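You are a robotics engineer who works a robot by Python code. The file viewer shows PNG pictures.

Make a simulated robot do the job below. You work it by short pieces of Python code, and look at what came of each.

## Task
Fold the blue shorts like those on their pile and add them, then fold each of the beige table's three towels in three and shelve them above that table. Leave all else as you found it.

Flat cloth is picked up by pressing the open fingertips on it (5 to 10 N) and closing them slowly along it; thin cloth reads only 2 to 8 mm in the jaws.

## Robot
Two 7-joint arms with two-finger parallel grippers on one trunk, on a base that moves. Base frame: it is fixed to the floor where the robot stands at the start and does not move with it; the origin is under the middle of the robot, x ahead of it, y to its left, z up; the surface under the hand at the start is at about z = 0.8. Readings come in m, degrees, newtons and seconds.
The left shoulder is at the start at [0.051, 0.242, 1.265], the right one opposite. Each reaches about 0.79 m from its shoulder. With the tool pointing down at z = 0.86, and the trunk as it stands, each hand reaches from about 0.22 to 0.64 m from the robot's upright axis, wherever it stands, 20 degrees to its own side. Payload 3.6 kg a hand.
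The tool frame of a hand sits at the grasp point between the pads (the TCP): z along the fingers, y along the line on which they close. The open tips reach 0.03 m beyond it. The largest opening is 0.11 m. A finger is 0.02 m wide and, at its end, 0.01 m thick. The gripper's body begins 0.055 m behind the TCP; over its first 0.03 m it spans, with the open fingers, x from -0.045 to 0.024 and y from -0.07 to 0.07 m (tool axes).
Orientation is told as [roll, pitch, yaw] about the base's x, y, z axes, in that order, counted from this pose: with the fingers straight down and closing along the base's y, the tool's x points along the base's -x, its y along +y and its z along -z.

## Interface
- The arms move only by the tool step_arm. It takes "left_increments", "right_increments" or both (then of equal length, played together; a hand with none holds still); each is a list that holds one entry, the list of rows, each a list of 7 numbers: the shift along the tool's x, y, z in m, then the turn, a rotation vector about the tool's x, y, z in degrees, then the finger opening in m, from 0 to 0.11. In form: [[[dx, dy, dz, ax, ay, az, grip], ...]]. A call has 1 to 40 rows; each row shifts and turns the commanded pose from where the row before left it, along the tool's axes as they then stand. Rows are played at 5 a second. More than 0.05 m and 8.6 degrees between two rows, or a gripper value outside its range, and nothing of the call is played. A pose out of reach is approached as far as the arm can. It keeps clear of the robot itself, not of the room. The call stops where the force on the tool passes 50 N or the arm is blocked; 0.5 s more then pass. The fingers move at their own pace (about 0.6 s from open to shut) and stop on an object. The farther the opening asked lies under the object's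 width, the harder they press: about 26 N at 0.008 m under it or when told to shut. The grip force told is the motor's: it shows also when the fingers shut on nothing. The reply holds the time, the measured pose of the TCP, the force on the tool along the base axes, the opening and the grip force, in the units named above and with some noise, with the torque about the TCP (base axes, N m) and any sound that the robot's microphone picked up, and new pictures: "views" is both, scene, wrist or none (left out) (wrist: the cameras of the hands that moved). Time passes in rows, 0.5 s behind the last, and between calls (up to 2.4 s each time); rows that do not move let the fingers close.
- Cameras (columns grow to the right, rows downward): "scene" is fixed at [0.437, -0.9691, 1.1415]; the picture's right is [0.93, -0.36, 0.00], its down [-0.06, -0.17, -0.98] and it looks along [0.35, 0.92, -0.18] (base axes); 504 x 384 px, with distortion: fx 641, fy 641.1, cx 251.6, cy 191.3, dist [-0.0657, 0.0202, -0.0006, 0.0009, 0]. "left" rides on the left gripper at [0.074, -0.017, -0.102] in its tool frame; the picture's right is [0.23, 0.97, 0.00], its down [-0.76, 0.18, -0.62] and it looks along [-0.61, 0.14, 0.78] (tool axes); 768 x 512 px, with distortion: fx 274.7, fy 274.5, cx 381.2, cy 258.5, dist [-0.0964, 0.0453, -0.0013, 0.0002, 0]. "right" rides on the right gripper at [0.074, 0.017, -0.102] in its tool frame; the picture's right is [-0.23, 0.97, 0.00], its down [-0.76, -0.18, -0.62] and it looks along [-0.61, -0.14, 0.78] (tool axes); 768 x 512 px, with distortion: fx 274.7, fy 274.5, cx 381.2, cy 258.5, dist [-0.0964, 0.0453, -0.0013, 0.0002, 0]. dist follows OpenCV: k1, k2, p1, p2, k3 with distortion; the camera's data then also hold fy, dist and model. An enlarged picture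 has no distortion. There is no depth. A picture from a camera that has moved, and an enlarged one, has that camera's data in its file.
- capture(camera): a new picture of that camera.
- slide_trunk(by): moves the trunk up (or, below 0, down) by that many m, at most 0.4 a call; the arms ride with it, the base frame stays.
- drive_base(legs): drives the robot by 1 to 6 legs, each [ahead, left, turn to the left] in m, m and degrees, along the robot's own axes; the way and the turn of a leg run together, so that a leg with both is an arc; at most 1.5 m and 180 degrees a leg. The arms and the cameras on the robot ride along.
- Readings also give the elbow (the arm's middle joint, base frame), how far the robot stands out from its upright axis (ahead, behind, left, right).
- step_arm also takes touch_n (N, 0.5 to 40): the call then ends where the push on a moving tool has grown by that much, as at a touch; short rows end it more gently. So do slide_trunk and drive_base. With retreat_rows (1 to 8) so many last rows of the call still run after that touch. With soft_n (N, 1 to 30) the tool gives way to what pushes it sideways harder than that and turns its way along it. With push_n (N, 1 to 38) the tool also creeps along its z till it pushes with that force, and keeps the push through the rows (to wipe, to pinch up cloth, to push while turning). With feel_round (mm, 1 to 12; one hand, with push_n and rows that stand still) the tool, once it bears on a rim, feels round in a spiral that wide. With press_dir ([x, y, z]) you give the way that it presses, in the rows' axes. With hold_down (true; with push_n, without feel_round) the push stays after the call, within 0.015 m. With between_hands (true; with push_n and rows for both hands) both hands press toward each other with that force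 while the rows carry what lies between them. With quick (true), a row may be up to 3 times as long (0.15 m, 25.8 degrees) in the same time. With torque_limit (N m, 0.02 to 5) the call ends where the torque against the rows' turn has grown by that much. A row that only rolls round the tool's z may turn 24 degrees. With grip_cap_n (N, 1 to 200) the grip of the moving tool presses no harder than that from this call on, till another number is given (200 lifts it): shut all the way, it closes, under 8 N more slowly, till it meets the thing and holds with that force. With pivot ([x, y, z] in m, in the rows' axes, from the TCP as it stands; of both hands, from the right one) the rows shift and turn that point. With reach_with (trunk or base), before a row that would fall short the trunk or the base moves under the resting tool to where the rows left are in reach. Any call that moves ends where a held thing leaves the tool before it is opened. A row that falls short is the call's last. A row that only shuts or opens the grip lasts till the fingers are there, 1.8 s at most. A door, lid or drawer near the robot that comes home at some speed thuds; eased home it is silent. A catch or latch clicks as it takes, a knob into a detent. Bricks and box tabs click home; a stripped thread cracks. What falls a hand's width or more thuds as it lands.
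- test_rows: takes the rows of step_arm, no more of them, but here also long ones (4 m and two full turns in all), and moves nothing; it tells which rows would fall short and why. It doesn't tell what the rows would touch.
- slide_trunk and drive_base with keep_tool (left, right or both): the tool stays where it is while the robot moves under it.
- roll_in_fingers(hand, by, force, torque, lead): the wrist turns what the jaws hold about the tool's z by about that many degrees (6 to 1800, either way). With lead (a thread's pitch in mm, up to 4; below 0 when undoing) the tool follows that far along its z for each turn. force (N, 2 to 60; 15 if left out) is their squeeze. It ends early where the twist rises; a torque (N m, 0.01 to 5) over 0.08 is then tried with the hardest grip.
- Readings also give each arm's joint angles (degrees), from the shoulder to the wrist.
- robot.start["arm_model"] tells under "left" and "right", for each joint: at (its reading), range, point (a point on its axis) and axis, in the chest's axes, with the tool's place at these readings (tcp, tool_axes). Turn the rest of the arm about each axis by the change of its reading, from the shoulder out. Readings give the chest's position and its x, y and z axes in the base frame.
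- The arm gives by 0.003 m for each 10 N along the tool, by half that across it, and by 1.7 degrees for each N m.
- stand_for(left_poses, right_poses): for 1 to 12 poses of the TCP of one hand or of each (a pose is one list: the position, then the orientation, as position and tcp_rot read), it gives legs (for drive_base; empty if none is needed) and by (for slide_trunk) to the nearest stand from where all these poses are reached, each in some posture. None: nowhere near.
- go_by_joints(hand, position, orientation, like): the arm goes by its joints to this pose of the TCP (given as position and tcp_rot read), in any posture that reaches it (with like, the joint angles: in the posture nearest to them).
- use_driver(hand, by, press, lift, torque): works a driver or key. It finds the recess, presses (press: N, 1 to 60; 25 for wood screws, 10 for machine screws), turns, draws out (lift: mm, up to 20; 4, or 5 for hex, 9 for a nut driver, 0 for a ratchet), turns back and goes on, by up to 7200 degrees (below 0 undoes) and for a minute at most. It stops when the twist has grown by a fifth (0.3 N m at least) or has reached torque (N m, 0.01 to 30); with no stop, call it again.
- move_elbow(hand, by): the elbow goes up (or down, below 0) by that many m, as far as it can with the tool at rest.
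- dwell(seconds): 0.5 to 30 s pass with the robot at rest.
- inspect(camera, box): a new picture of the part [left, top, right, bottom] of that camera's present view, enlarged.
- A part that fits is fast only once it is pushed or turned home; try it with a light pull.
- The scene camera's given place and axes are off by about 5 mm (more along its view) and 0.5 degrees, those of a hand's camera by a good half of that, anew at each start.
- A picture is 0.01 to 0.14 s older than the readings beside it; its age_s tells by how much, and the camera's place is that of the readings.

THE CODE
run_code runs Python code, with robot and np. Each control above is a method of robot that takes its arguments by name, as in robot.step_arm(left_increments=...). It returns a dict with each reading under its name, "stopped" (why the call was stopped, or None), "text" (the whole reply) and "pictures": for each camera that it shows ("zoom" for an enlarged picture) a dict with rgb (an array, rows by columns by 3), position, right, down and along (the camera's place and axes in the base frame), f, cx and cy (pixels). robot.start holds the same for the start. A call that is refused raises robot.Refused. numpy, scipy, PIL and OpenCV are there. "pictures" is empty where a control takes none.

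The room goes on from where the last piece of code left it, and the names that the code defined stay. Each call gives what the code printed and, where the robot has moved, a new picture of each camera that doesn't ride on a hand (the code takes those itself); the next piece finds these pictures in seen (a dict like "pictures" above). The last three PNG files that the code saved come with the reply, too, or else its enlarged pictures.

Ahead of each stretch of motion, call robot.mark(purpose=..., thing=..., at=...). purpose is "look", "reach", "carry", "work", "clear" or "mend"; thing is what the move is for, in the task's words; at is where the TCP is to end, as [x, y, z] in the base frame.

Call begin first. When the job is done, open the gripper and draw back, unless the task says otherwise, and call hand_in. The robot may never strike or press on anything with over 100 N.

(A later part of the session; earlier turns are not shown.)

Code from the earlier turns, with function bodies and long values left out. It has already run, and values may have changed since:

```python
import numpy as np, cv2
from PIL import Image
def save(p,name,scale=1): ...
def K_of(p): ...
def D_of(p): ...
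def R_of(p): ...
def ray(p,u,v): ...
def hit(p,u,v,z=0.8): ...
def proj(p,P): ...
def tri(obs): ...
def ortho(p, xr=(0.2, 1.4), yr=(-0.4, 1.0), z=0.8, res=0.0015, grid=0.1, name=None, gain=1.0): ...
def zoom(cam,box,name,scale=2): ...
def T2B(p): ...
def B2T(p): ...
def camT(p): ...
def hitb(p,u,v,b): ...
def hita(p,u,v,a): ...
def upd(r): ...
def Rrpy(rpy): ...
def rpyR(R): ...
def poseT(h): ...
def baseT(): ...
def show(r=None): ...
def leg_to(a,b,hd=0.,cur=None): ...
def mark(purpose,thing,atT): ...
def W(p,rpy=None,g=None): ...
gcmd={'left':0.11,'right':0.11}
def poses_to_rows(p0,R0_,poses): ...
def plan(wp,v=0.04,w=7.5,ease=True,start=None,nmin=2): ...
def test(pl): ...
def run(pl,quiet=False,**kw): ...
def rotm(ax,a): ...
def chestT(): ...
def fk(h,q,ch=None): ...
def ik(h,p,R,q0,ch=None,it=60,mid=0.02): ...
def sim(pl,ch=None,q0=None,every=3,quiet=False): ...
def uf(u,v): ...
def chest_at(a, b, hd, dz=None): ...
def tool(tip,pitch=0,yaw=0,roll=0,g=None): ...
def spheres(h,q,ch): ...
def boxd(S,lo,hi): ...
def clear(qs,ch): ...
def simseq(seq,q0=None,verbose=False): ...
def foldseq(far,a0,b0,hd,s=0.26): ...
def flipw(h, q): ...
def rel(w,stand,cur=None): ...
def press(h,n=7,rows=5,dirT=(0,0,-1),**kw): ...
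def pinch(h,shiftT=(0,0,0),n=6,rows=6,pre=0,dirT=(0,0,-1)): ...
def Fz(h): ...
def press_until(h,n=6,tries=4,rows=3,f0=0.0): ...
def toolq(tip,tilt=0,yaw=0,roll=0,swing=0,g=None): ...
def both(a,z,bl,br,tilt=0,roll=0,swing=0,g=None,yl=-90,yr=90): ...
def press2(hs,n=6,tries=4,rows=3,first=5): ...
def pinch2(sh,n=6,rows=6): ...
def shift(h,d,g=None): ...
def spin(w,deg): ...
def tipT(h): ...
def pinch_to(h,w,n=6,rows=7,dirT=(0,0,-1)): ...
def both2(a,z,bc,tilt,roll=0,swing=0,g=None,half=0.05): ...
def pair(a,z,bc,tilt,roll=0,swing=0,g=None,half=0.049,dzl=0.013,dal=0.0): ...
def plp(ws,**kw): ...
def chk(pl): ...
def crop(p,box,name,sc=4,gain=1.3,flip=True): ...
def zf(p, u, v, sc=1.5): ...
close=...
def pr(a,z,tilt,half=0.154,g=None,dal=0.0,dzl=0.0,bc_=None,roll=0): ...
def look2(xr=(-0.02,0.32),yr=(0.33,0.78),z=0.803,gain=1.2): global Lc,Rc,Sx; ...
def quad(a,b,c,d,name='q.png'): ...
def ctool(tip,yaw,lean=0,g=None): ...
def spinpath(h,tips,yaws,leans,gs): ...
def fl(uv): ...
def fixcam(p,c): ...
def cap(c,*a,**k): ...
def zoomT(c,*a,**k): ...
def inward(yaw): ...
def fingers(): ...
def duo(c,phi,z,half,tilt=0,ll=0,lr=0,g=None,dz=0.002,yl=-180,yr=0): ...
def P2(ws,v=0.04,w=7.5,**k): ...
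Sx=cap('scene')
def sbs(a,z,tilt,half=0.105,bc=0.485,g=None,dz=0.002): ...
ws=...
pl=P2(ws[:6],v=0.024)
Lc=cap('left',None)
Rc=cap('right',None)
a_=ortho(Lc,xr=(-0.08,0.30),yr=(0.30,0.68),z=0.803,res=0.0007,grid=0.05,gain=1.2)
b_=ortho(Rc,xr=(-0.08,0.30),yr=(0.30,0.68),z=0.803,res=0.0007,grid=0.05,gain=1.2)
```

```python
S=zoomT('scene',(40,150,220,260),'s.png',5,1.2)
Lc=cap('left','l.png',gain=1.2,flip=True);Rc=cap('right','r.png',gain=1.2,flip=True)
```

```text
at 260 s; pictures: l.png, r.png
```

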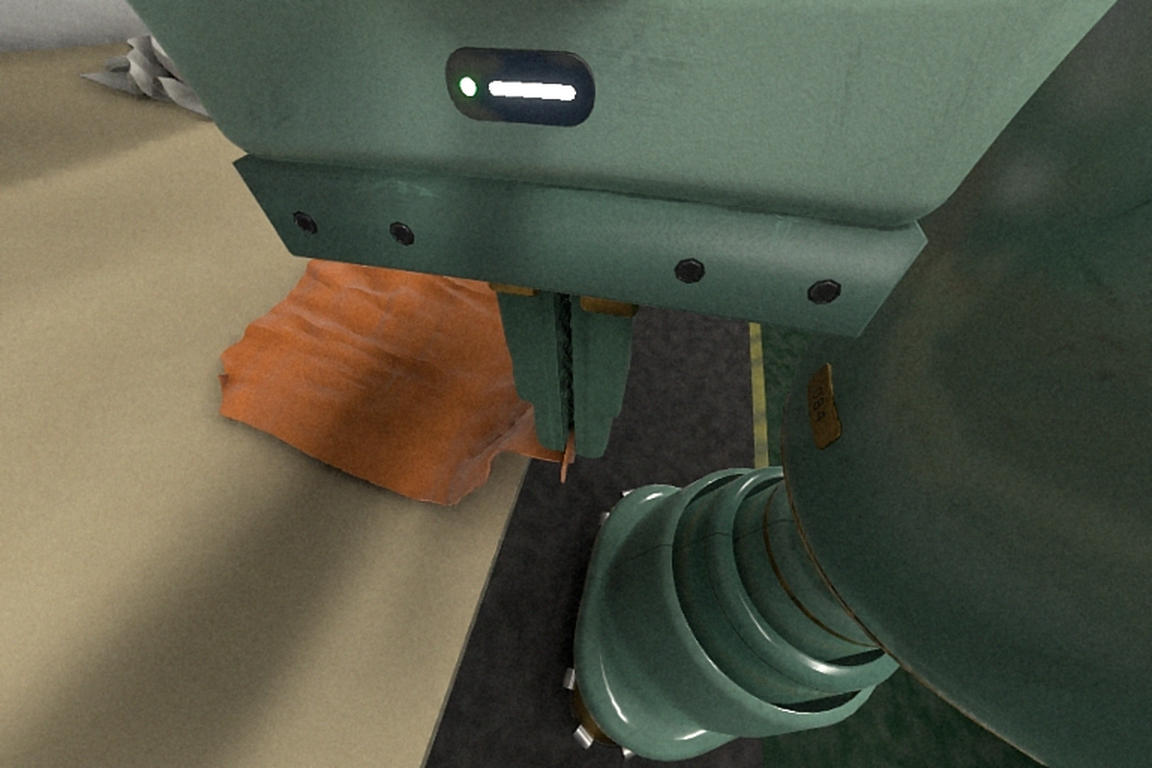

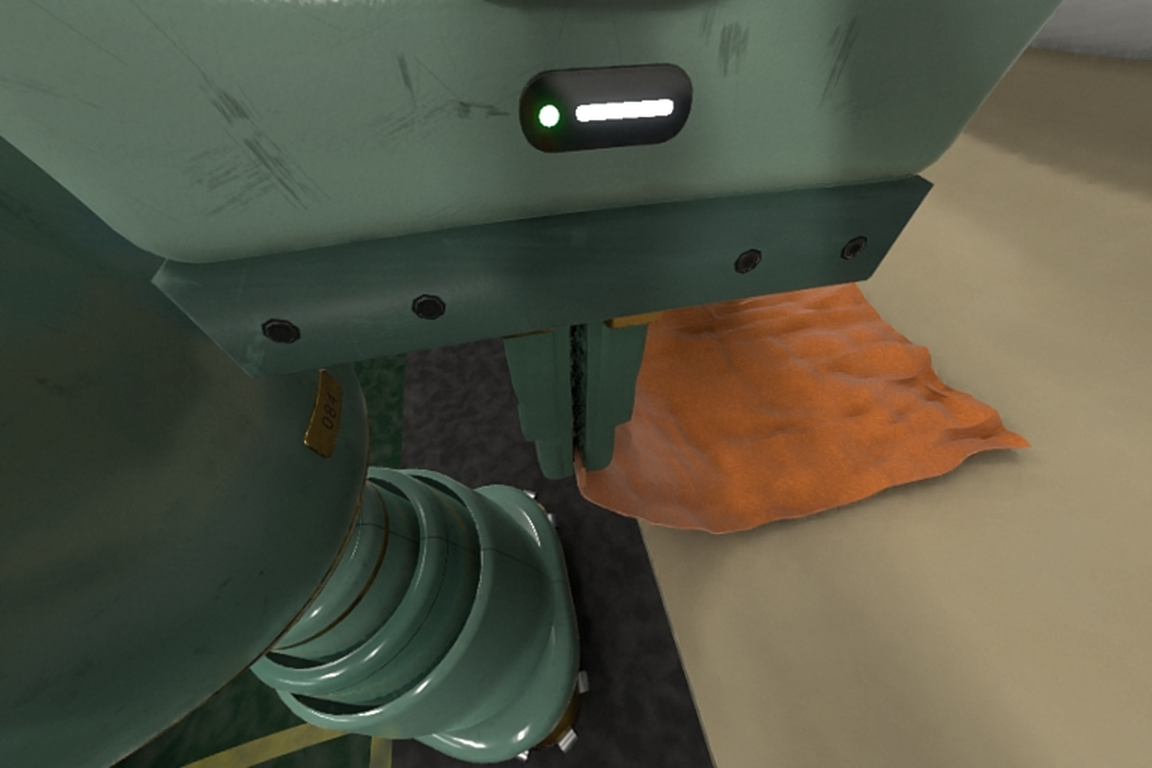

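```python
def pq(a,z,tilt,half=0.105,bc=0.485,g=None,swing=0,roll=0,dz=0.002,da=0.0):
    return {'left':toolq([a+da/2,bc+half,z+dz/2],tilt,-90,-roll,-swing,g),'right':toolq([a-da/2,bc-half,z-dz/2],tilt,90,roll,swing,g)}
def tst(ws,stand,v=0.12,w=20):
    out=[]
    for h in ws[0]:
        ps=[rel(x[h],stand) for x in ws]
        rows=poses_to_rows(*poseT(h),[(p,R,0.0 if g is None else g) for p,R,g in ps])
        out.append((h+'_increments',[rows]))
    return robot.test_rows(**dict(out))['text']
for ba in (-0.38,-0.40,-0.42,-0.44):
    print(ba,'far',tst([pq(0.19,0.80,0)],(ba,0.484,0))[:160])
    for tl,sw in ((45,0),(60,0),(60,20),(75,25),(85,35)):
        print('   ',tl,sw,tst([pq(0.0,0.84,tl/2,swing=sw/2),pq(-0.005,0.80,tl,swing=sw,half=0.09)],(ba,0.484,0))[:200])
```

```text
-0.38 far every row is in reach
    45 0 right hand would fall short: row 2 (row 2: the arm would meet the robot's body; short by 0.01 m and 4.0 degrees; another posture of the arm reaches the last pose; with reach_with the robot looks for a
    60 0 left hand would fall short: row 2 (row 2: the arm would meet the robot's body; short by 0.029 m and 16.0 degrees; the last pose is in reach with the trunk moved by 0.05 m; with reach_with the robot lo
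    60 20 every row is in reach
    75 25 left hand would fall short: row 1, 2 (row 1: joint 4 at its end (1 is at the shoulder); short by 0.032 m and 16.0 degrees; another posture of the arm reaches the last pose; with reach_with the robot l
    85 35 left hand would fall short: row 1, 2 (row 1: joint 4 at its end (1 is at the shoulder); short by 0.05 m and 27.0 degrees; another posture of the arm reaches the last pose; with reach_with the robot lo
-0.4 far every row is in reach
    45 0 every row is in reach
    60 0 every row is in reach
    60 20 every row is in reach
    75 25 every row is in reach
    85 35 left hand would fall short: row 1 (row 1: joint 4 at its end (1 is at the shoulder); short by 0.038 m and 18.0 degrees; another posture of the arm reaches the last pose; with reach_with the robot look
-0.42 far every row is in reach
    45 0 every row is in reach
    60 0 every row is in reach
    60 20 every row is in reach
    75 25 every row is in reach
    85 35 every row is in reach
-0.44 far every row is in reach
    45 0 every row is in reach
    60 0 every row is in reach
    60 20 every row is in reach
    75 25 every row is in reach
    85 35 every row is in reach
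at 260 s; pictures: scene
```

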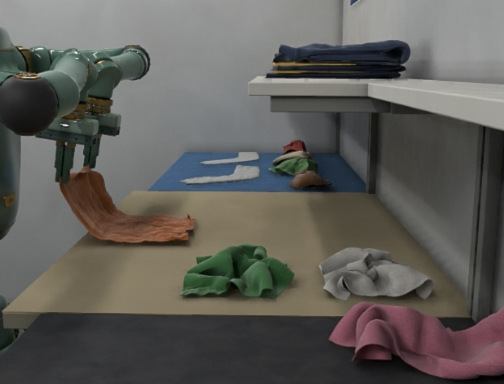

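```python
mark('work','orange towel: fold the first third back',[0.03,0.485,0.875])
r=upd(robot.drive_base(legs=[leg_to(-0.428,0.484,0)] if np.ndim(leg_to(-0.428,0.484,0))==1 else leg_to(-0.428,0.484,0),keep_tool='both')); show(r)
ws=[sbs(-0.056,0.917,-9),sbs(-0.066,0.897,-9),sbs(-0.050,0.876,-9),sbs(-0.012,0.866,-9),sbs(0.025,0.850,-9)]
pl=P2(ws,v=0.016)
t=test(pl)
if 'every row' in t:
    r=run(pl)
    S=zoomT('scene',(30,150,230,260),'s.png',1.5,1.2)
    Lc=cap('left',None);Rc=cap('right',None)
    a_=ortho(Lc,xr=(-0.08,0.30),yr=(0.30,0.68),z=0.803,res=0.0007,grid=0.05,gain=1.2);b_=ortho(Rc,xr=(-0.08,0.30),yr=(0.30,0.68),z=0.803,res=0.0007,grid=0.05,gain=1.2)
    Image.fromarray(np.hstack([a_,b_])).save('o.png')
```

```text
left [-0.0234  0.5892  0.9545] [ -8.8  -0.4 -89.7] gap 0.0025 F [ 0.4 -0.6  0.2] gf 24.9 elb [-0.06  0.87  1.16] q [ 102   32  -94  114  133 -106   25]
right [-0.0233  0.38    0.953 ] [ 8.9  0.  90.1] gap 0.0025 F [-0.3 -0.   0.6] gf 26.0 elb [-0.07  0.11  1.09] q [  87   32  -76  114  136 -127   37]
base [-0.426  0.487 -0.2  ] out [0.5, 0.32, 0.45, 0.44] chest [-0.364  0.486  1.154] pitch 10.3 trunk [-0.267, 0.496] t 263.1
12 rows: every row is in reach
left [0.0303 0.5899 0.8807] [ -9.2   0.1 -90.2] gap 0.0025 F [ 0.5 -0.5  0. ] gf 24.7 elb [-0.06  0.85  1.11] q [  92   28  -95   99  123 -104   13]
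right [0.0295 0.3802 0.8789] [ 8.9  0.  90.1] gap 0.0025 F [-0.   0.1  0.4] gf 26.0 elb [-0.08  0.13  1.04] q [  76   27  -74   99  122 -126   23]
base [-0.426  0.487 -0.2  ] out [0.55, 0.32, 0.43, 0.43] chest [-0.363  0.486  1.154] pitch 10.3 trunk [-0.267, 0.496] t 266.0
  > left joints allow a turn about the tool's z of: [210.0, -190.0]
  > right joints allow a turn about the tool's z of: [190.0, -210.0]
at 266 s; pictures: scene, s.png, o.png
```

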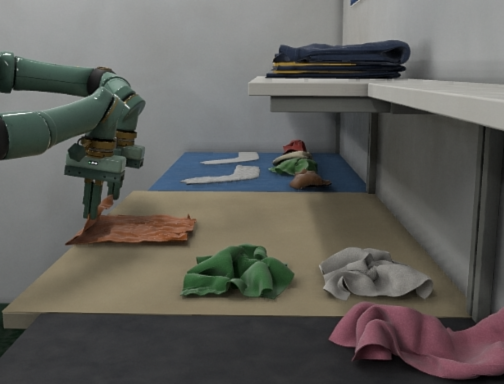

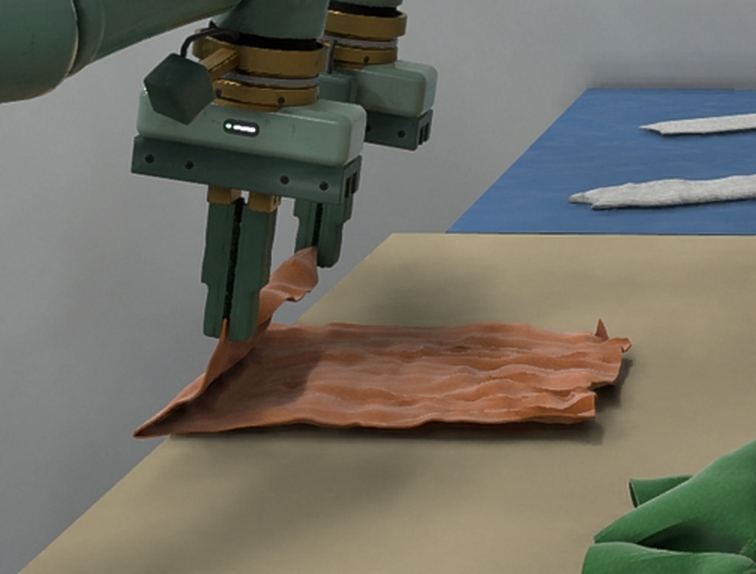

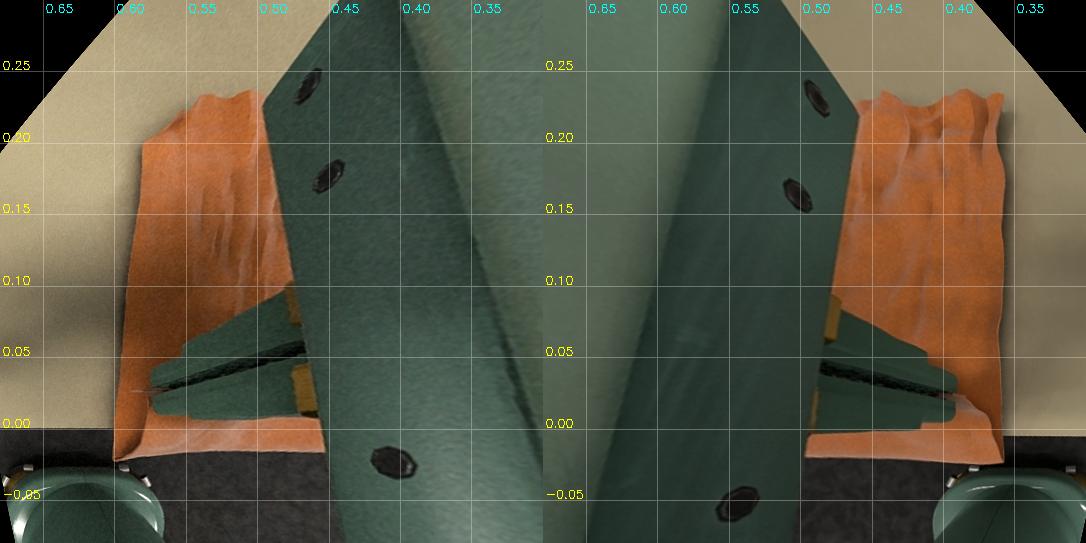

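```python
ws=[sbs(0.040,0.828,-9,half=0.1055),sbs(0.047,0.809,-9,half=0.106)]
r=run(P2(ws,v=0.014),quiet=True)
mark('clear','orange towel: let go of the first flap',[0.08,0.485,0.84])
ws=[sbs(0.056,0.809,-7,half=0.106,g=0.022),sbs(0.078,0.810,-4,half=0.106,g=0.03),sbs(0.10,0.822,0,half=0.106,g=0.036)]
pl1=P2(ws,v=0.011)
r=run(pl1,quiet=True)
mark('reach','orange towel: its far corners',[0.19,0.47,0.87])
ws=[sbs(0.15,0.845,0,half=0.098,bc=0.475,g=0.042),sbs(0.195,0.84,0,half=0.09,bc=0.465,g=0.042)]
pl=P2(ws,v=0.03); t=test(pl)
if 'every row' in t: r=run(pl)
S=zoomT('scene',(30,150,230,260),'s.png',1.5,1.2)
Lc=cap('left',None);Rc=cap('right',None)
def lk(xr=(-0.06,0.28),yr=(0.32,0.64),z=0.803,gain=1.2):
    global Lc,Rc
    Lc=cap('left',None);Rc=cap('right',None)
    a_=ortho(Lc,xr=xr,yr=yr,z=z,res=0.0006,grid=0.05,gain=gain);b_=ortho(Rc,xr=xr,yr=yr,z=z,res=0.0006,grid=0.05,gain=gain)
    Image.fromarray(np.hstack([a_,b_])).save('o.png')
    f=lambda p:np.clip(np.asarray(p['rgb'])*gain,0,255).astype(np.uint8)[::-1,::-1]
    Image.fromarray(np.hstack([f(Lc),f(Rc)])).save('h.png')
lk()
```

```text
6 rows: every row is in reach
left [0.1947 0.5543 0.8703] [ -0.2   0.  -90.1] gap 0.0425 F [ 0.3 -0.3  0.1] gf 0.1 elb [-0.04  0.73  1.09] q [  90    5  -87   48  112 -102  -16]
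right [0.1951 0.3748 0.8692] [ 0.  -0.2 90. ] gap 0.0418 F [-0.4  0.1  0.8] gf 0.1 elb [-0.05  0.22  1.05] q [  79    9  -62   54   98 -117  -13]
base [-0.426  0.487 -0.2  ] out [0.68, 0.32, 0.31, 0.34] chest [-0.363  0.486  1.153] pitch 10.3 trunk [-0.267, 0.496] t 271.1
  > left joints allow a turn about the tool's z of: [160.0, -210.0]
  > right joints allow a turn about the tool's z of: [190.0, -160.0]
at 271 s; pictures: scene, s.png, o.png, h.png
```

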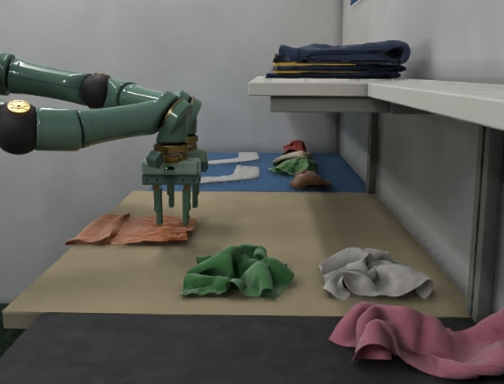

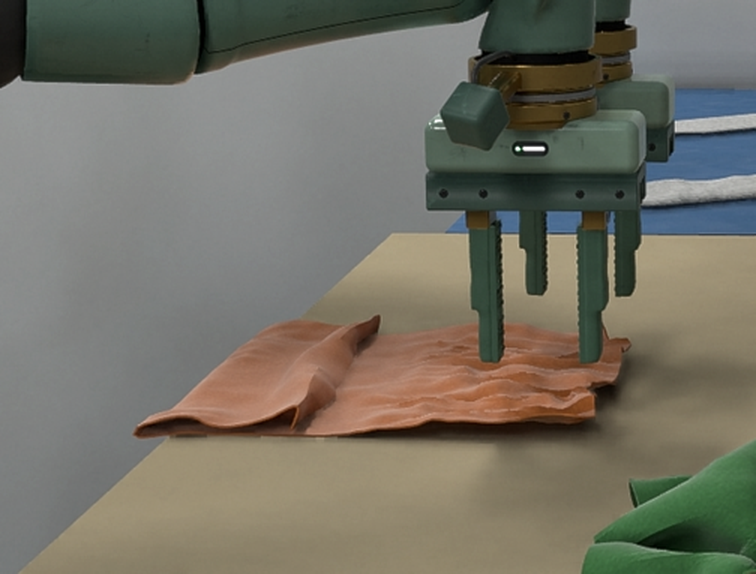

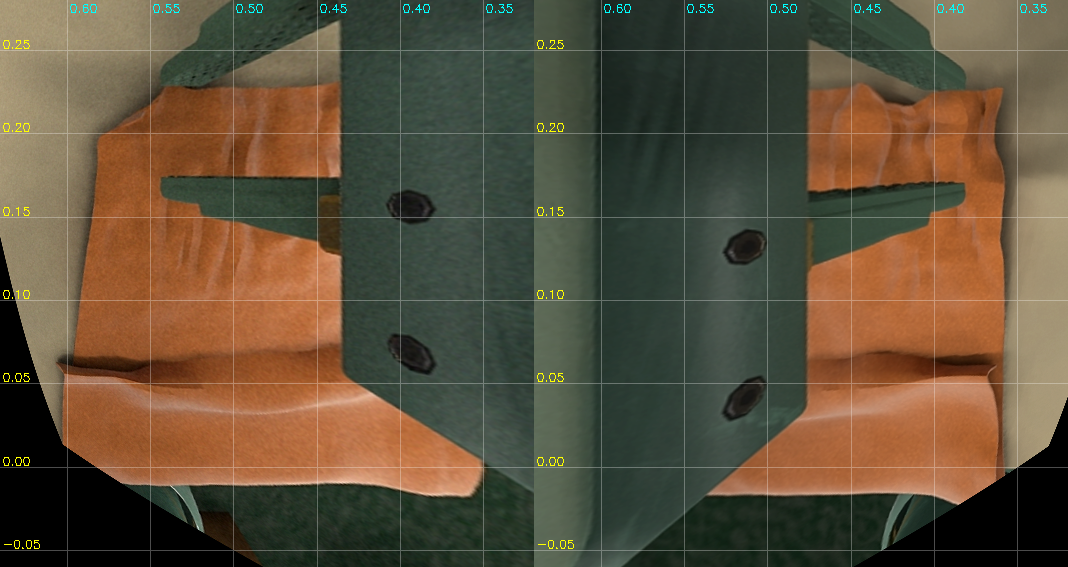

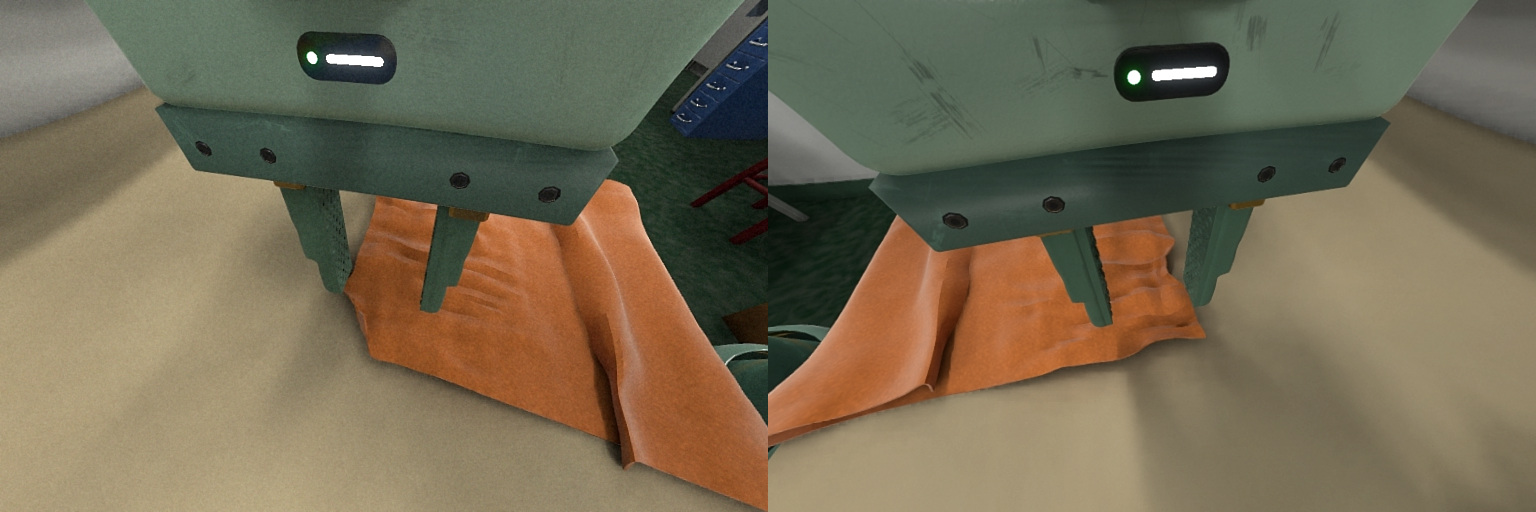

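```python
wl=[toolq([0.205,0.553,0.825],0,-90,g=0.042),toolq([0.208,0.552,0.806],0,-90,g=0.042)]
wr=[toolq([0.206,0.376,0.823],0,90,g=0.042),toolq([0.209,0.377,0.804],0,90,g=0.042)]
pl=plan({'left':wl,'right':wr},v=0.014); t=test(pl)
if 'every row' in t:
    mark('reach','orange towel: its far corners',[0.208,0.465,0.832])
    r=run(pl,quiet=True)
    r=press2(['left','right'],n=6,first=4); show(r)
    f1=fingers()
    r=pinch2({'left':[-0.008,0,0],'right':[-0.008,0,0]},n=6,rows=6); show(r)
    f2=fingers(); quad(f1[0],f1[1],f2[0],f2[1])
S=zoomT('scene',(30,150,230,260),'s.png',1.5,1.2)
```

```text
5 rows: every row is in reach
left [0.2086 0.5526 0.8324] [  0.    0.5 -90. ] gap 0.0425 F [0.9 0.6 6.4] gf 0.1 elb [-0.04  0.69  1.08] q [ 86  -2 -86  31 108 -96 -26]
right [0.2087 0.3772 0.83  ] [ 0.   0.4 90. ] gap 0.0418 F [ 0.4 -0.1  6.9] gf 0.0 elb [-0.05  0.25  1.04] q [  78    4  -63   40   90 -107  -25]
base [-0.426  0.487 -0.2  ] out [0.69, 0.32, 0.3, 0.31] chest [-0.364  0.486  1.154] pitch 10.3 trunk [-0.267, 0.496] t 273.6
  > left joints allow a turn about the tool's z of: [140.0, -200.0]
  > right joints allow a turn about the tool's z of: [190.0, -140.0]
left [0.2013 0.5522 0.8323] [  0.3   0.2 -89.9] gap 0.0027 F [ 3.8 -0.3  6.3] gf 18.0 elb [-0.04  0.71  1.07] q [ 86   1 -86  39 107 -97 -22]
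right [0.202  0.377  0.8301] [-0.4  0.1 90.1] gap 0.0025 F [ 3.6 -0.5  6.1] gf 20.3 elb [-0.05  0.24  1.04] q [  77    6  -63   46   91 -109  -21]
base [-0.426  0.487 -0.2  ] out [0.69, 0.32, 0.3, 0.33] chest [-0.363  0.486  1.154] pitch 10.3 trunk [-0.267, 0.496] t 275.2
  > left joints allow a turn about the tool's z of: [150.0, -200.0]
  > right joints allow a turn about the tool's z of: [190.0, -150.0]
at 275 s; pictures: scene, q.png, s.png
```

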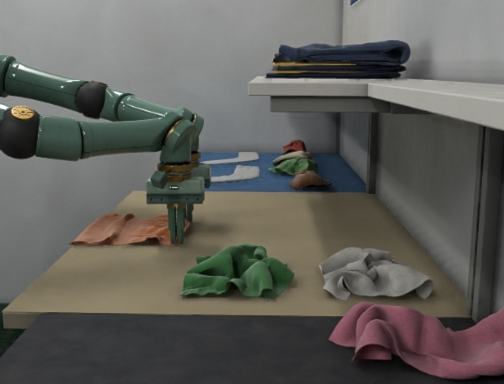

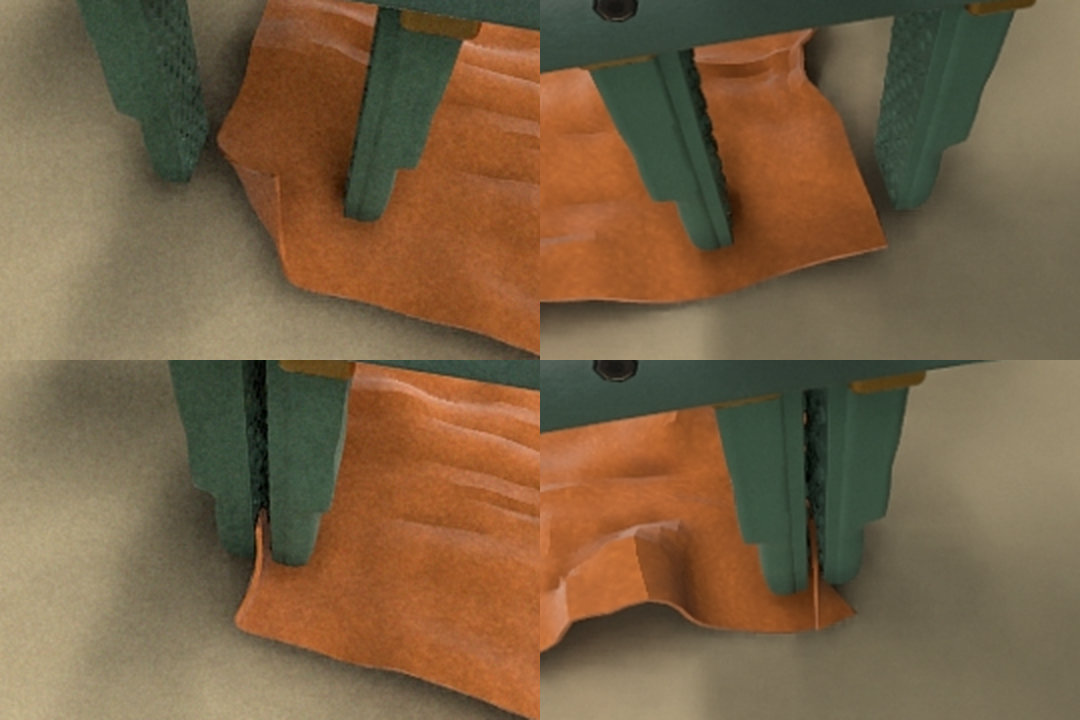

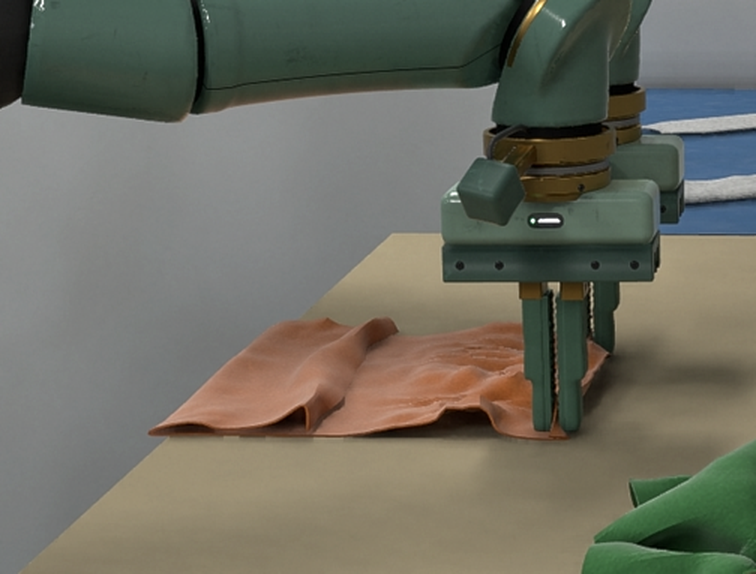

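```python
bc=0.4645; hf=0.0878
ws=[sbs(0.198,0.83,0,hf,bc),sbs(0.175,0.872,2,hf,bc+0.003),sbs(0.125,0.893,4,hf,bc+0.006),sbs(0.075,0.878,4,hf,bc+0.009),sbs(0.045,0.842,2,hf,bc+0.011),sbs(0.038,0.814,0,hf,bc+0.011)]
pl=P2(ws,v=0.022); t=test(pl)
if 'every row' in t:
    mark('work','orange towel: fold the last third over',[0.016,0.475,0.837])
    r=run(pl,quiet=True)
    r=press2(['left','right'],n=4,first=4); show(r)
    def slide2(d,n=4,rows=5):
        kw={}
        for h in d:
            p,R=poseT(h); s=R.T@np.array(d[h],float)/rows
            kw[h+'_increments']=[[[float(s[0]),float(s[1]),float(s[2]),0,0,0,float(gcmd[h])]]*rows]
        return upd(robot.step_arm(**kw,push_n=n))
    r=slide2({'left':[-0.022,0,0],'right':[-0.022,0,0]}); show(r)
S=zoomT('scene',(30,150,230,260),'s.png',1.5,1.2)
lk(xr=(-0.08,0.2))
```

```text
14 rows: every row is in reach
left [0.0371 0.5633 0.8349] [  0.2   0.3 -90.1] gap 0.0027 F [1.3 0.2 3.4] gf 18.4 elb [-0.06  0.83  1.07] q [  85   25  -94   99  105 -100   17]
right [0.0365 0.3876 0.8367] [ 0.1  0.3 90. ] gap 0.0023 F [ 0.4 -0.7  1.6] gf 19.8 elb [-0.09  0.13  1.  ] q [  67   26  -71  101  104 -122   20]
base [-0.426  0.487 -0.2  ] out [0.52, 0.32, 0.41, 0.42] chest [-0.364  0.486  1.154] pitch 10.3 trunk [-0.267, 0.496] t 282.4
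  > left joints allow a turn about the tool's z of: [190.0, -160.0]
  > right joints allow a turn about the tool's z of: [160.0, -200.0]
left [0.0163 0.5632 0.8349] [  0.3   0.2 -90.1] gap 0.0027 F [ 2.9 -0.1  4.1] gf 18.3 elb [-0.06  0.84  1.07] q [  85   26  -95  104  104 -100   21]
right [0.0151 0.3878 0.8341] [ 0.1  0.3 89.9] gap 0.0025 F [ 0.7 -0.3  1.9] gf 19.3 elb [-0.1   0.12  1.  ] q [  67   28  -73  106  104 -122   24]
base [-0.426  0.487 -0.2  ] out [0.5, 0.32, 0.41, 0.43] chest [-0.363  0.486  1.154] pitch 10.3 trunk [-0.267, 0.496] t 283.9
  > left joints allow a turn about the tool's z of: [200.0, -160.0]
  > right joints allow a turn about the tool's z of: [150.0, -210.0]
at 284 s; pictures: scene, s.png, o.png, h.png
```

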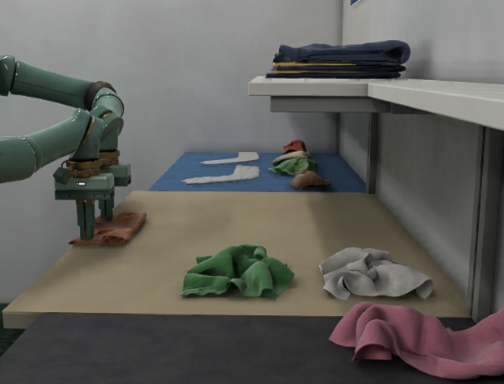

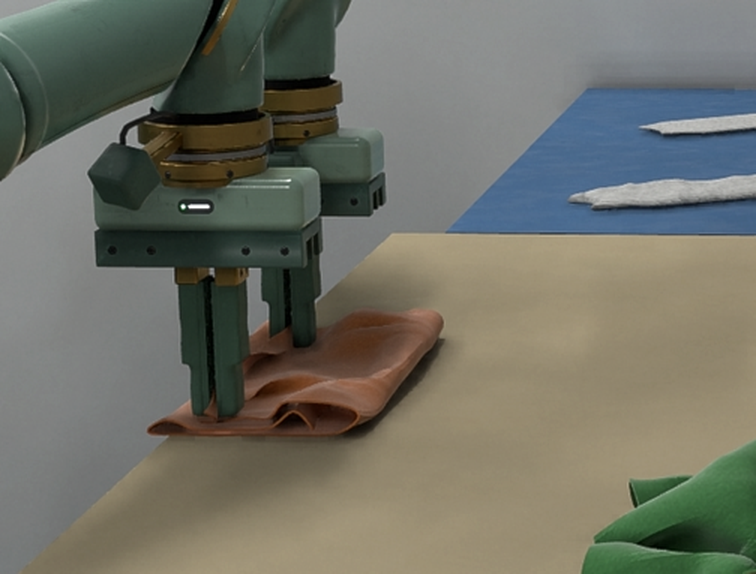

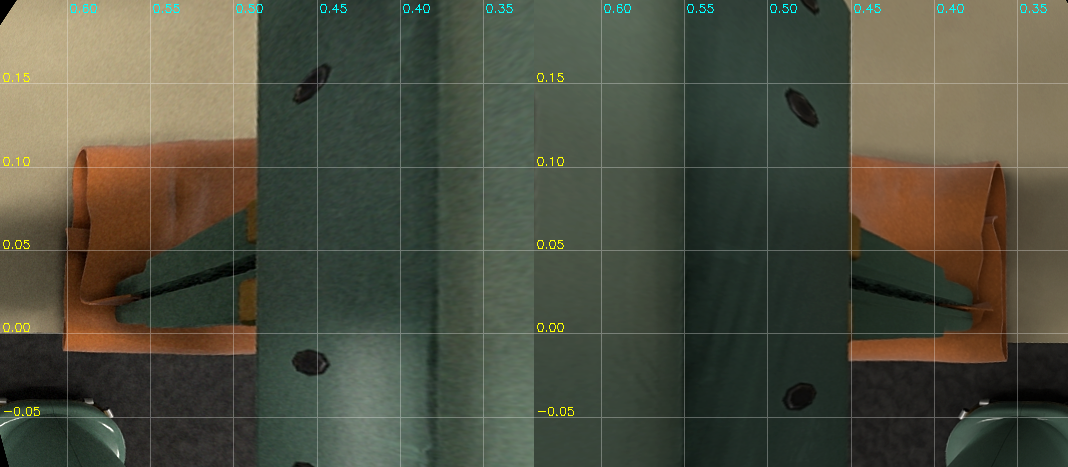

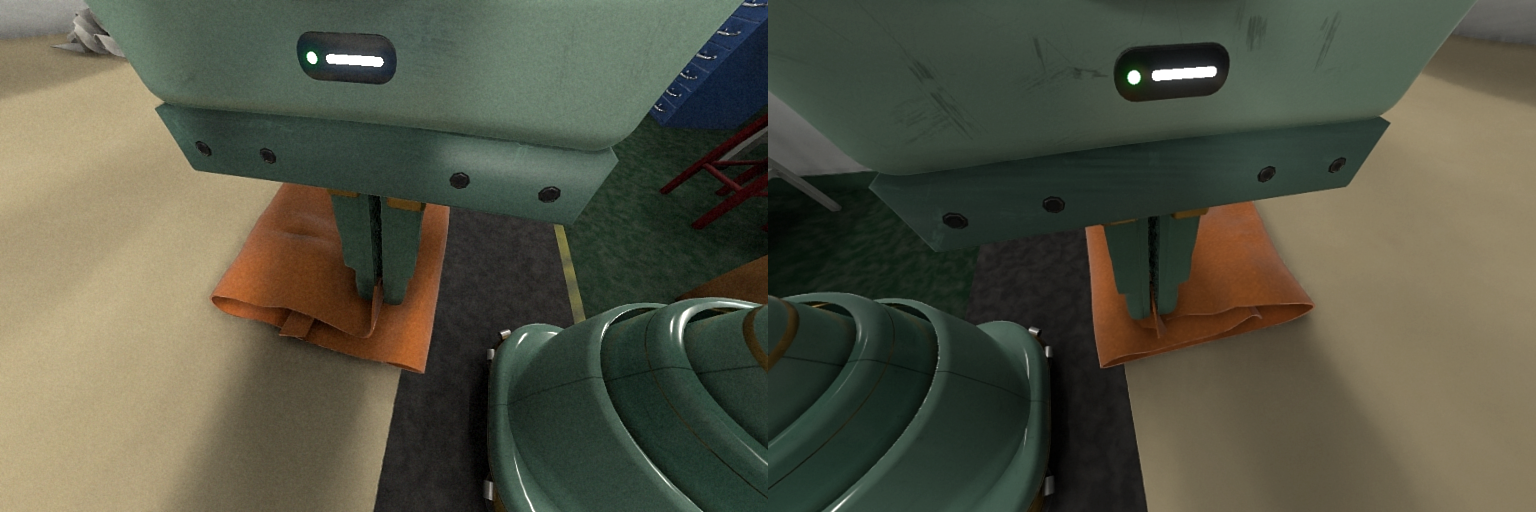

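```python
bc=0.4765
ws=[pq(0.013,0.818,15,hf,bc),pq(0.002,0.821,40,hf,bc+0.001),pq(-0.005,0.817,60,hf,bc+0.002)]
pl=P2(ws,v=0.02,w=7.5); t=test(pl)
ws2=[pq(-0.008,0.818,60,hf,bc+0.002,g=0.016),pq(-0.030,0.822,62,hf+0.002,bc+0.002,g=0.04),pq(-0.030,0.812,64,hf+0.003,bc+0.002,g=0.05)]
st0={h:pl[h][-1] for h in pl}
pl2=P2(ws2,v=0.009,start=st0)
t2=test({h:pl[h]+pl2[h] for h in pl})
if 'every row' in t2:
    mark('work','orange towel: lay the last flap out to the front fold',[-0.03,0.478,0.832])
    r=run(pl,quiet=True)
    S=zoomT('scene',(20,170,170,260),'s0.png',1.2,1.2)
    mark('reach','folded orange towel: its overhanging edge',[-0.057,0.478,0.825])
    r=run(pl2)
S=zoomT('scene',(20,170,170,260),'s.png',1.5,1.2)
lk(xr=(-0.08,0.2))
```

```text
11 rows: every row is in reach
18 rows: left hand would fall short: row 14, 15 (row 14: the arm would meet the robot's body; short by 0.005 m and 0.0 degrees; the last pose is in reach with the trunk moved by 0.05 m; with reach_with the robot looks for a place from which the rows are in reach)
at 284 s; pictures: scene, s.png, o.png, h.png
```

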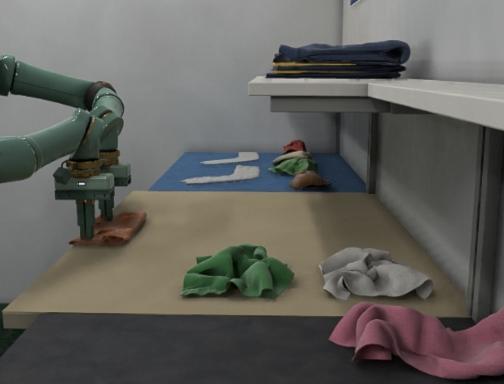

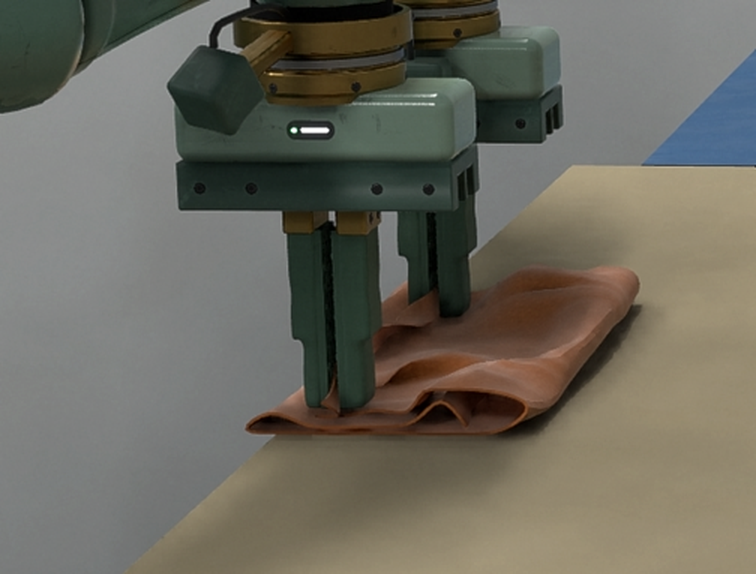

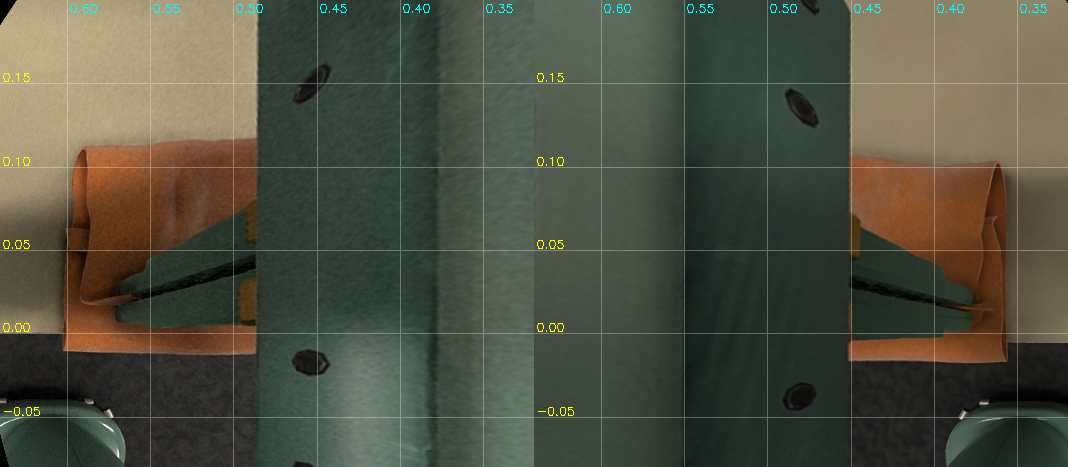

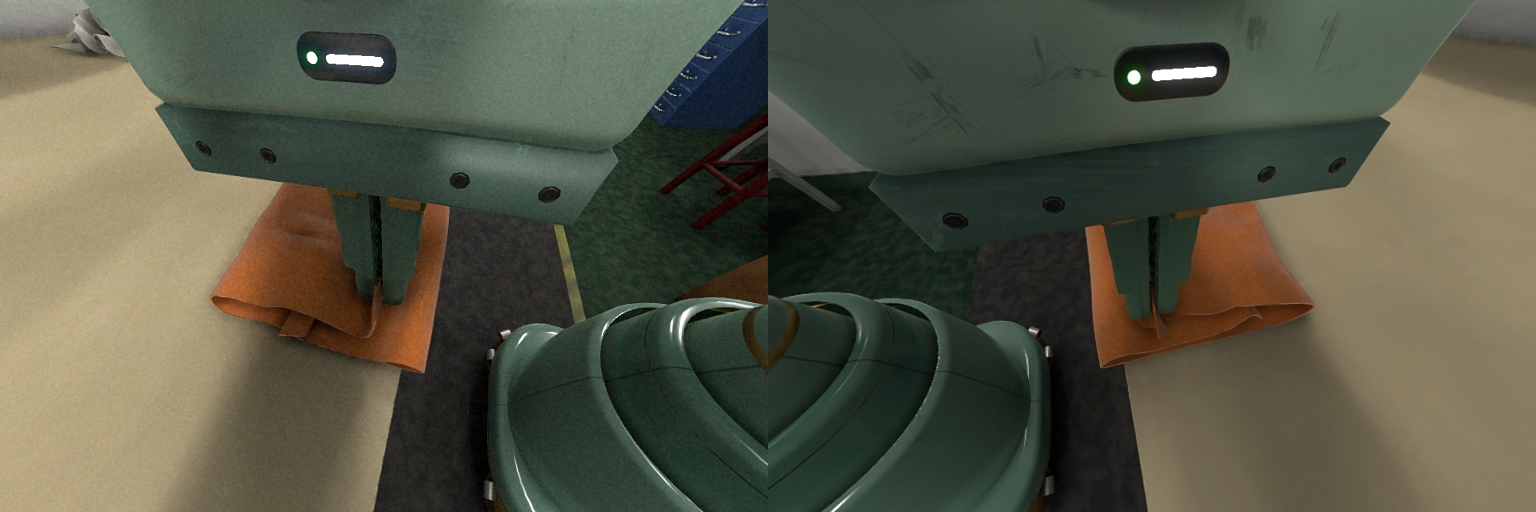

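```python
mark('work','orange towel: lay the last flap out to the front fold',[-0.03,0.478,0.832])
r=run(P2([pq(0.015,0.814,3,hf,bc)],v=0.02,nmin=1,ease=False),quiet=True)
r=upd(robot.slide_trunk(by=0.07,keep_tool='both')); show(r)
ws=[pq(0.012,0.819,15,hf,bc),pq(0.002,0.821,40,hf,bc+0.001),pq(-0.005,0.817,60,hf,bc+0.002)]
pl=P2(ws,v=0.02,w=7.5)
st0={h:pl[h][-1] for h in pl}
pl2=P2(ws2,v=0.009,start=st0)
t2=test({h:pl[h]+pl2[h] for h in pl})
if 'every row' in t2:
    r=run(pl,quiet=True)
    S=zoomT('scene',(20,170,170,260),'s0.png',1.2,1.2)
    mark('reach','folded orange towel: its overhanging edge',[-0.057,0.478,0.825])
    r=run(pl2)
S=zoomT('scene',(20,170,170,260),'s.png',1.5,1.2)
lk(xr=(-0.08,0.2))
```

```text
left [0.0128 0.5646 0.8427] [  2.4  -0.2 -90.1] gap 0.0027 F [ 0.2 -0.  -0.1] gf 18.4 elb [-0.09  0.83  1.11] q [ 74  24 -96  96  93 -92  13]
right [0.0135 0.3885 0.8423] [-2.8 -0.1 90. ] gap 0.0023 F [-0.2  0.4  0.7] gf 19.0 elb [-0.14  0.14  1.04] q [  56   25  -72   97   88 -112   11]
base [-0.426  0.487 -0.2  ] out [0.5, 0.32, 0.41, 0.42] chest [-0.386  0.486  1.223] pitch 6.7 trunk [-0.337, 0.426] t 286.5
17 rows: every row is in reach
left [-0.0564  0.5689  0.8263] [ 63.8  -0.2 -89.8] gap 0.0506 F [ 0.2  0.9 -1.5] gf 0.0 elb [-0.16  0.83  1.01] q [  54   24 -116  114   16 -122   65]
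right [-0.0564  0.3877  0.8237] [-64.2   0.2  90.1] gap 0.0504 F [0.2 0.5 0.6] gf 0.1 elb [-0.23  0.11  0.97] q [  35   32  -96  115   -5 -106   41]
base [-0.426  0.487 -0.2  ] out [0.42, 0.32, 0.41, 0.44] chest [-0.386  0.486  1.224] pitch 6.7 trunk [-0.337, 0.426] t 291.0
  > left joints allow a turn about the tool's z of: [280.0, -200.0]
  > right joints allow a turn about the tool's z of: [200.0, -270.0]
at 291 s; pictures: scene, s.png, o.png, h.png
```

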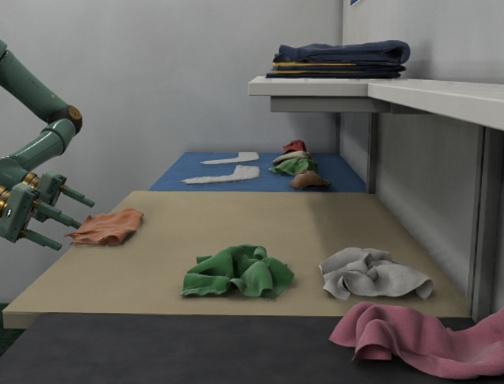

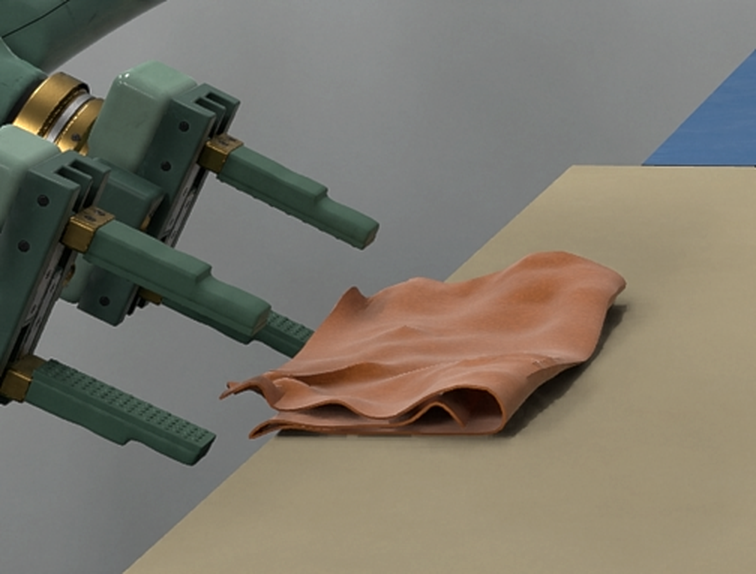

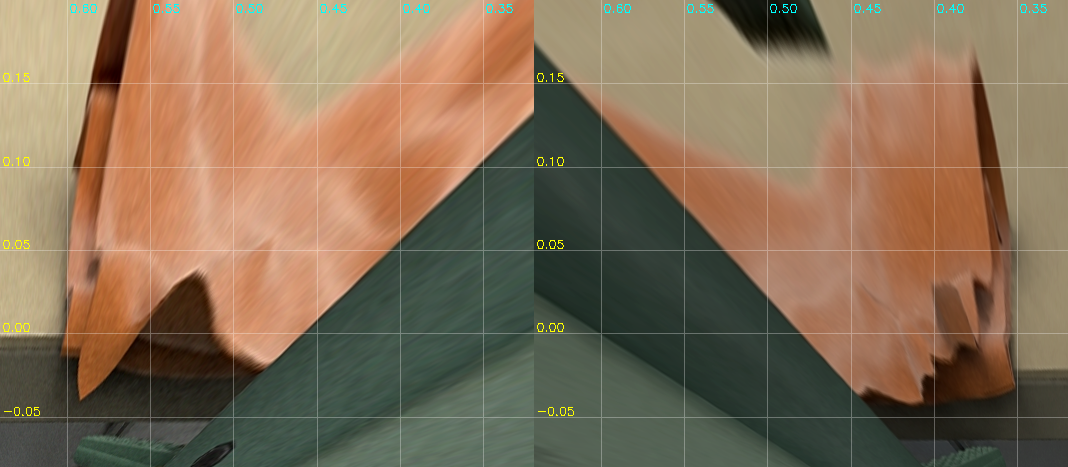

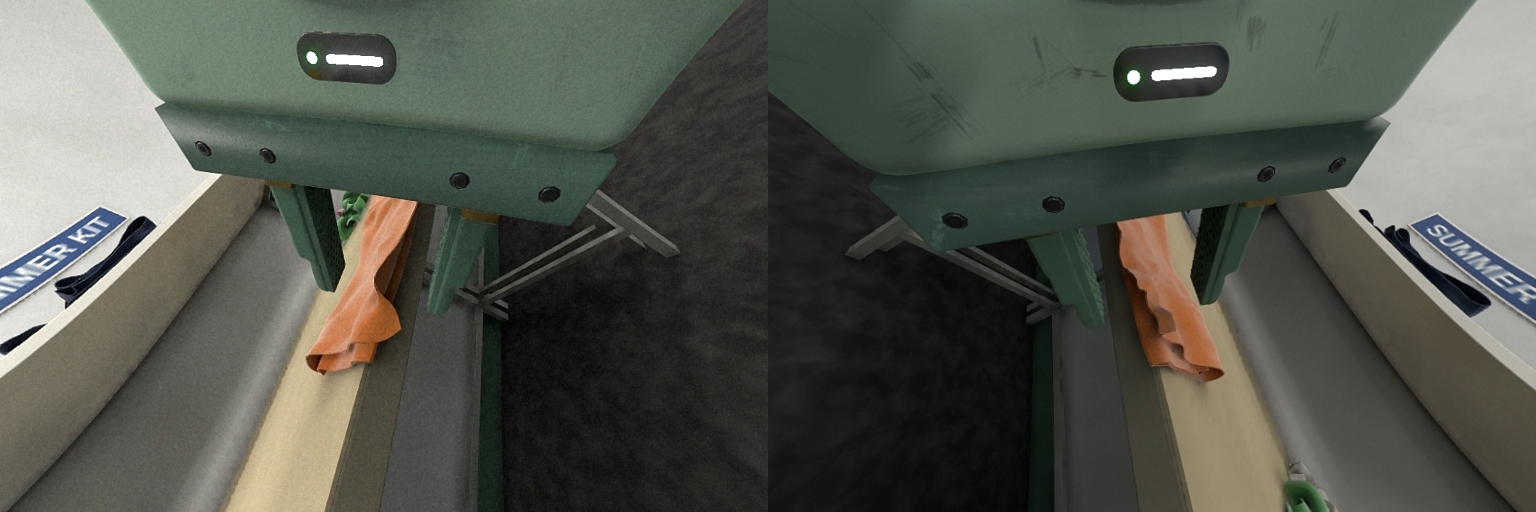

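```python
bc=0.479; hf=0.09
ws=[pq(-0.018,0.813,64,hf,bc,g=0.052,da=0.003),pq(-0.0005,0.809,64,hf,bc,g=0.05,da=0.005),pq(-0.0022,0.805,64,hf,bc,g=0.035,da=0.005)]
pl=P2(ws,v=0.008); t=test(pl)
if 'every row' in t:
    mark('reach','folded orange towel: its overhanging edge',[-0.029,0.479,0.818])
    r=run(pl)
    f1=fingers()
    r=close(['left','right'],rows=4); show(r)
    f2=fingers(); quad(f1[0],f1[1],f2[0],f2[1])
S=zoomT('scene',(20,170,170,260),'s.png',1.5,1.2)
```

```text
7 rows: every row is in reach
left [-0.0263  0.5699  0.8183] [ 64.3  -0.2 -90.1] gap 0.0347 F [ 0.1  0.9 -1.4] gf 0.1 elb [-0.15  0.83  1.02] q [  57   24 -117  109   15 -115   63]
right [-0.0318  0.3885  0.8175] [-63.7   0.2  90.1] gap 0.0353 F [0.3 0.7 0.9] gf 0.1 elb [-0.22  0.11  0.98] q [  38   31  -95  111   -4 -102   40]
base [-0.426  0.487 -0.2  ] out [0.44, 0.32, 0.41, 0.44] chest [-0.386  0.486  1.224] pitch 6.7 trunk [-0.337, 0.426] t 292.8
  > left joints allow a turn about the tool's z of: [270.0, -200.0]
  > right joints allow a turn about the tool's z of: [200.0, -270.0]
left [-0.0263  0.5698  0.8204] [ 64.6  -0.1 -90.1] gap 0.004 F [-0.1  1.   2.5] gf 20.3 elb [-0.15  0.83  1.02] q [  57   24 -116  110   15 -116   63]
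right [-0.0317  0.3885  0.8179] [-63.7   0.2  90.1] gap 0.0038 F [0.2 1.2 0.8] gf 7.9 elb [-0.22  0.11  0.98] q [  38   31  -94  111   -4 -102   40]
base [-0.426  0.487 -0.2  ] out [0.43, 0.32, 0.41, 0.44] chest [-0.386  0.486  1.224] pitch 6.7 trunk [-0.337, 0.426] t 303.8
  > left joints allow a turn about the tool's z of: [270.0, -200.0]
  > right joints allow a turn about the tool's z of: [200.0, -270.0]
at 304 s; pictures: scene, q.png, s.png
```

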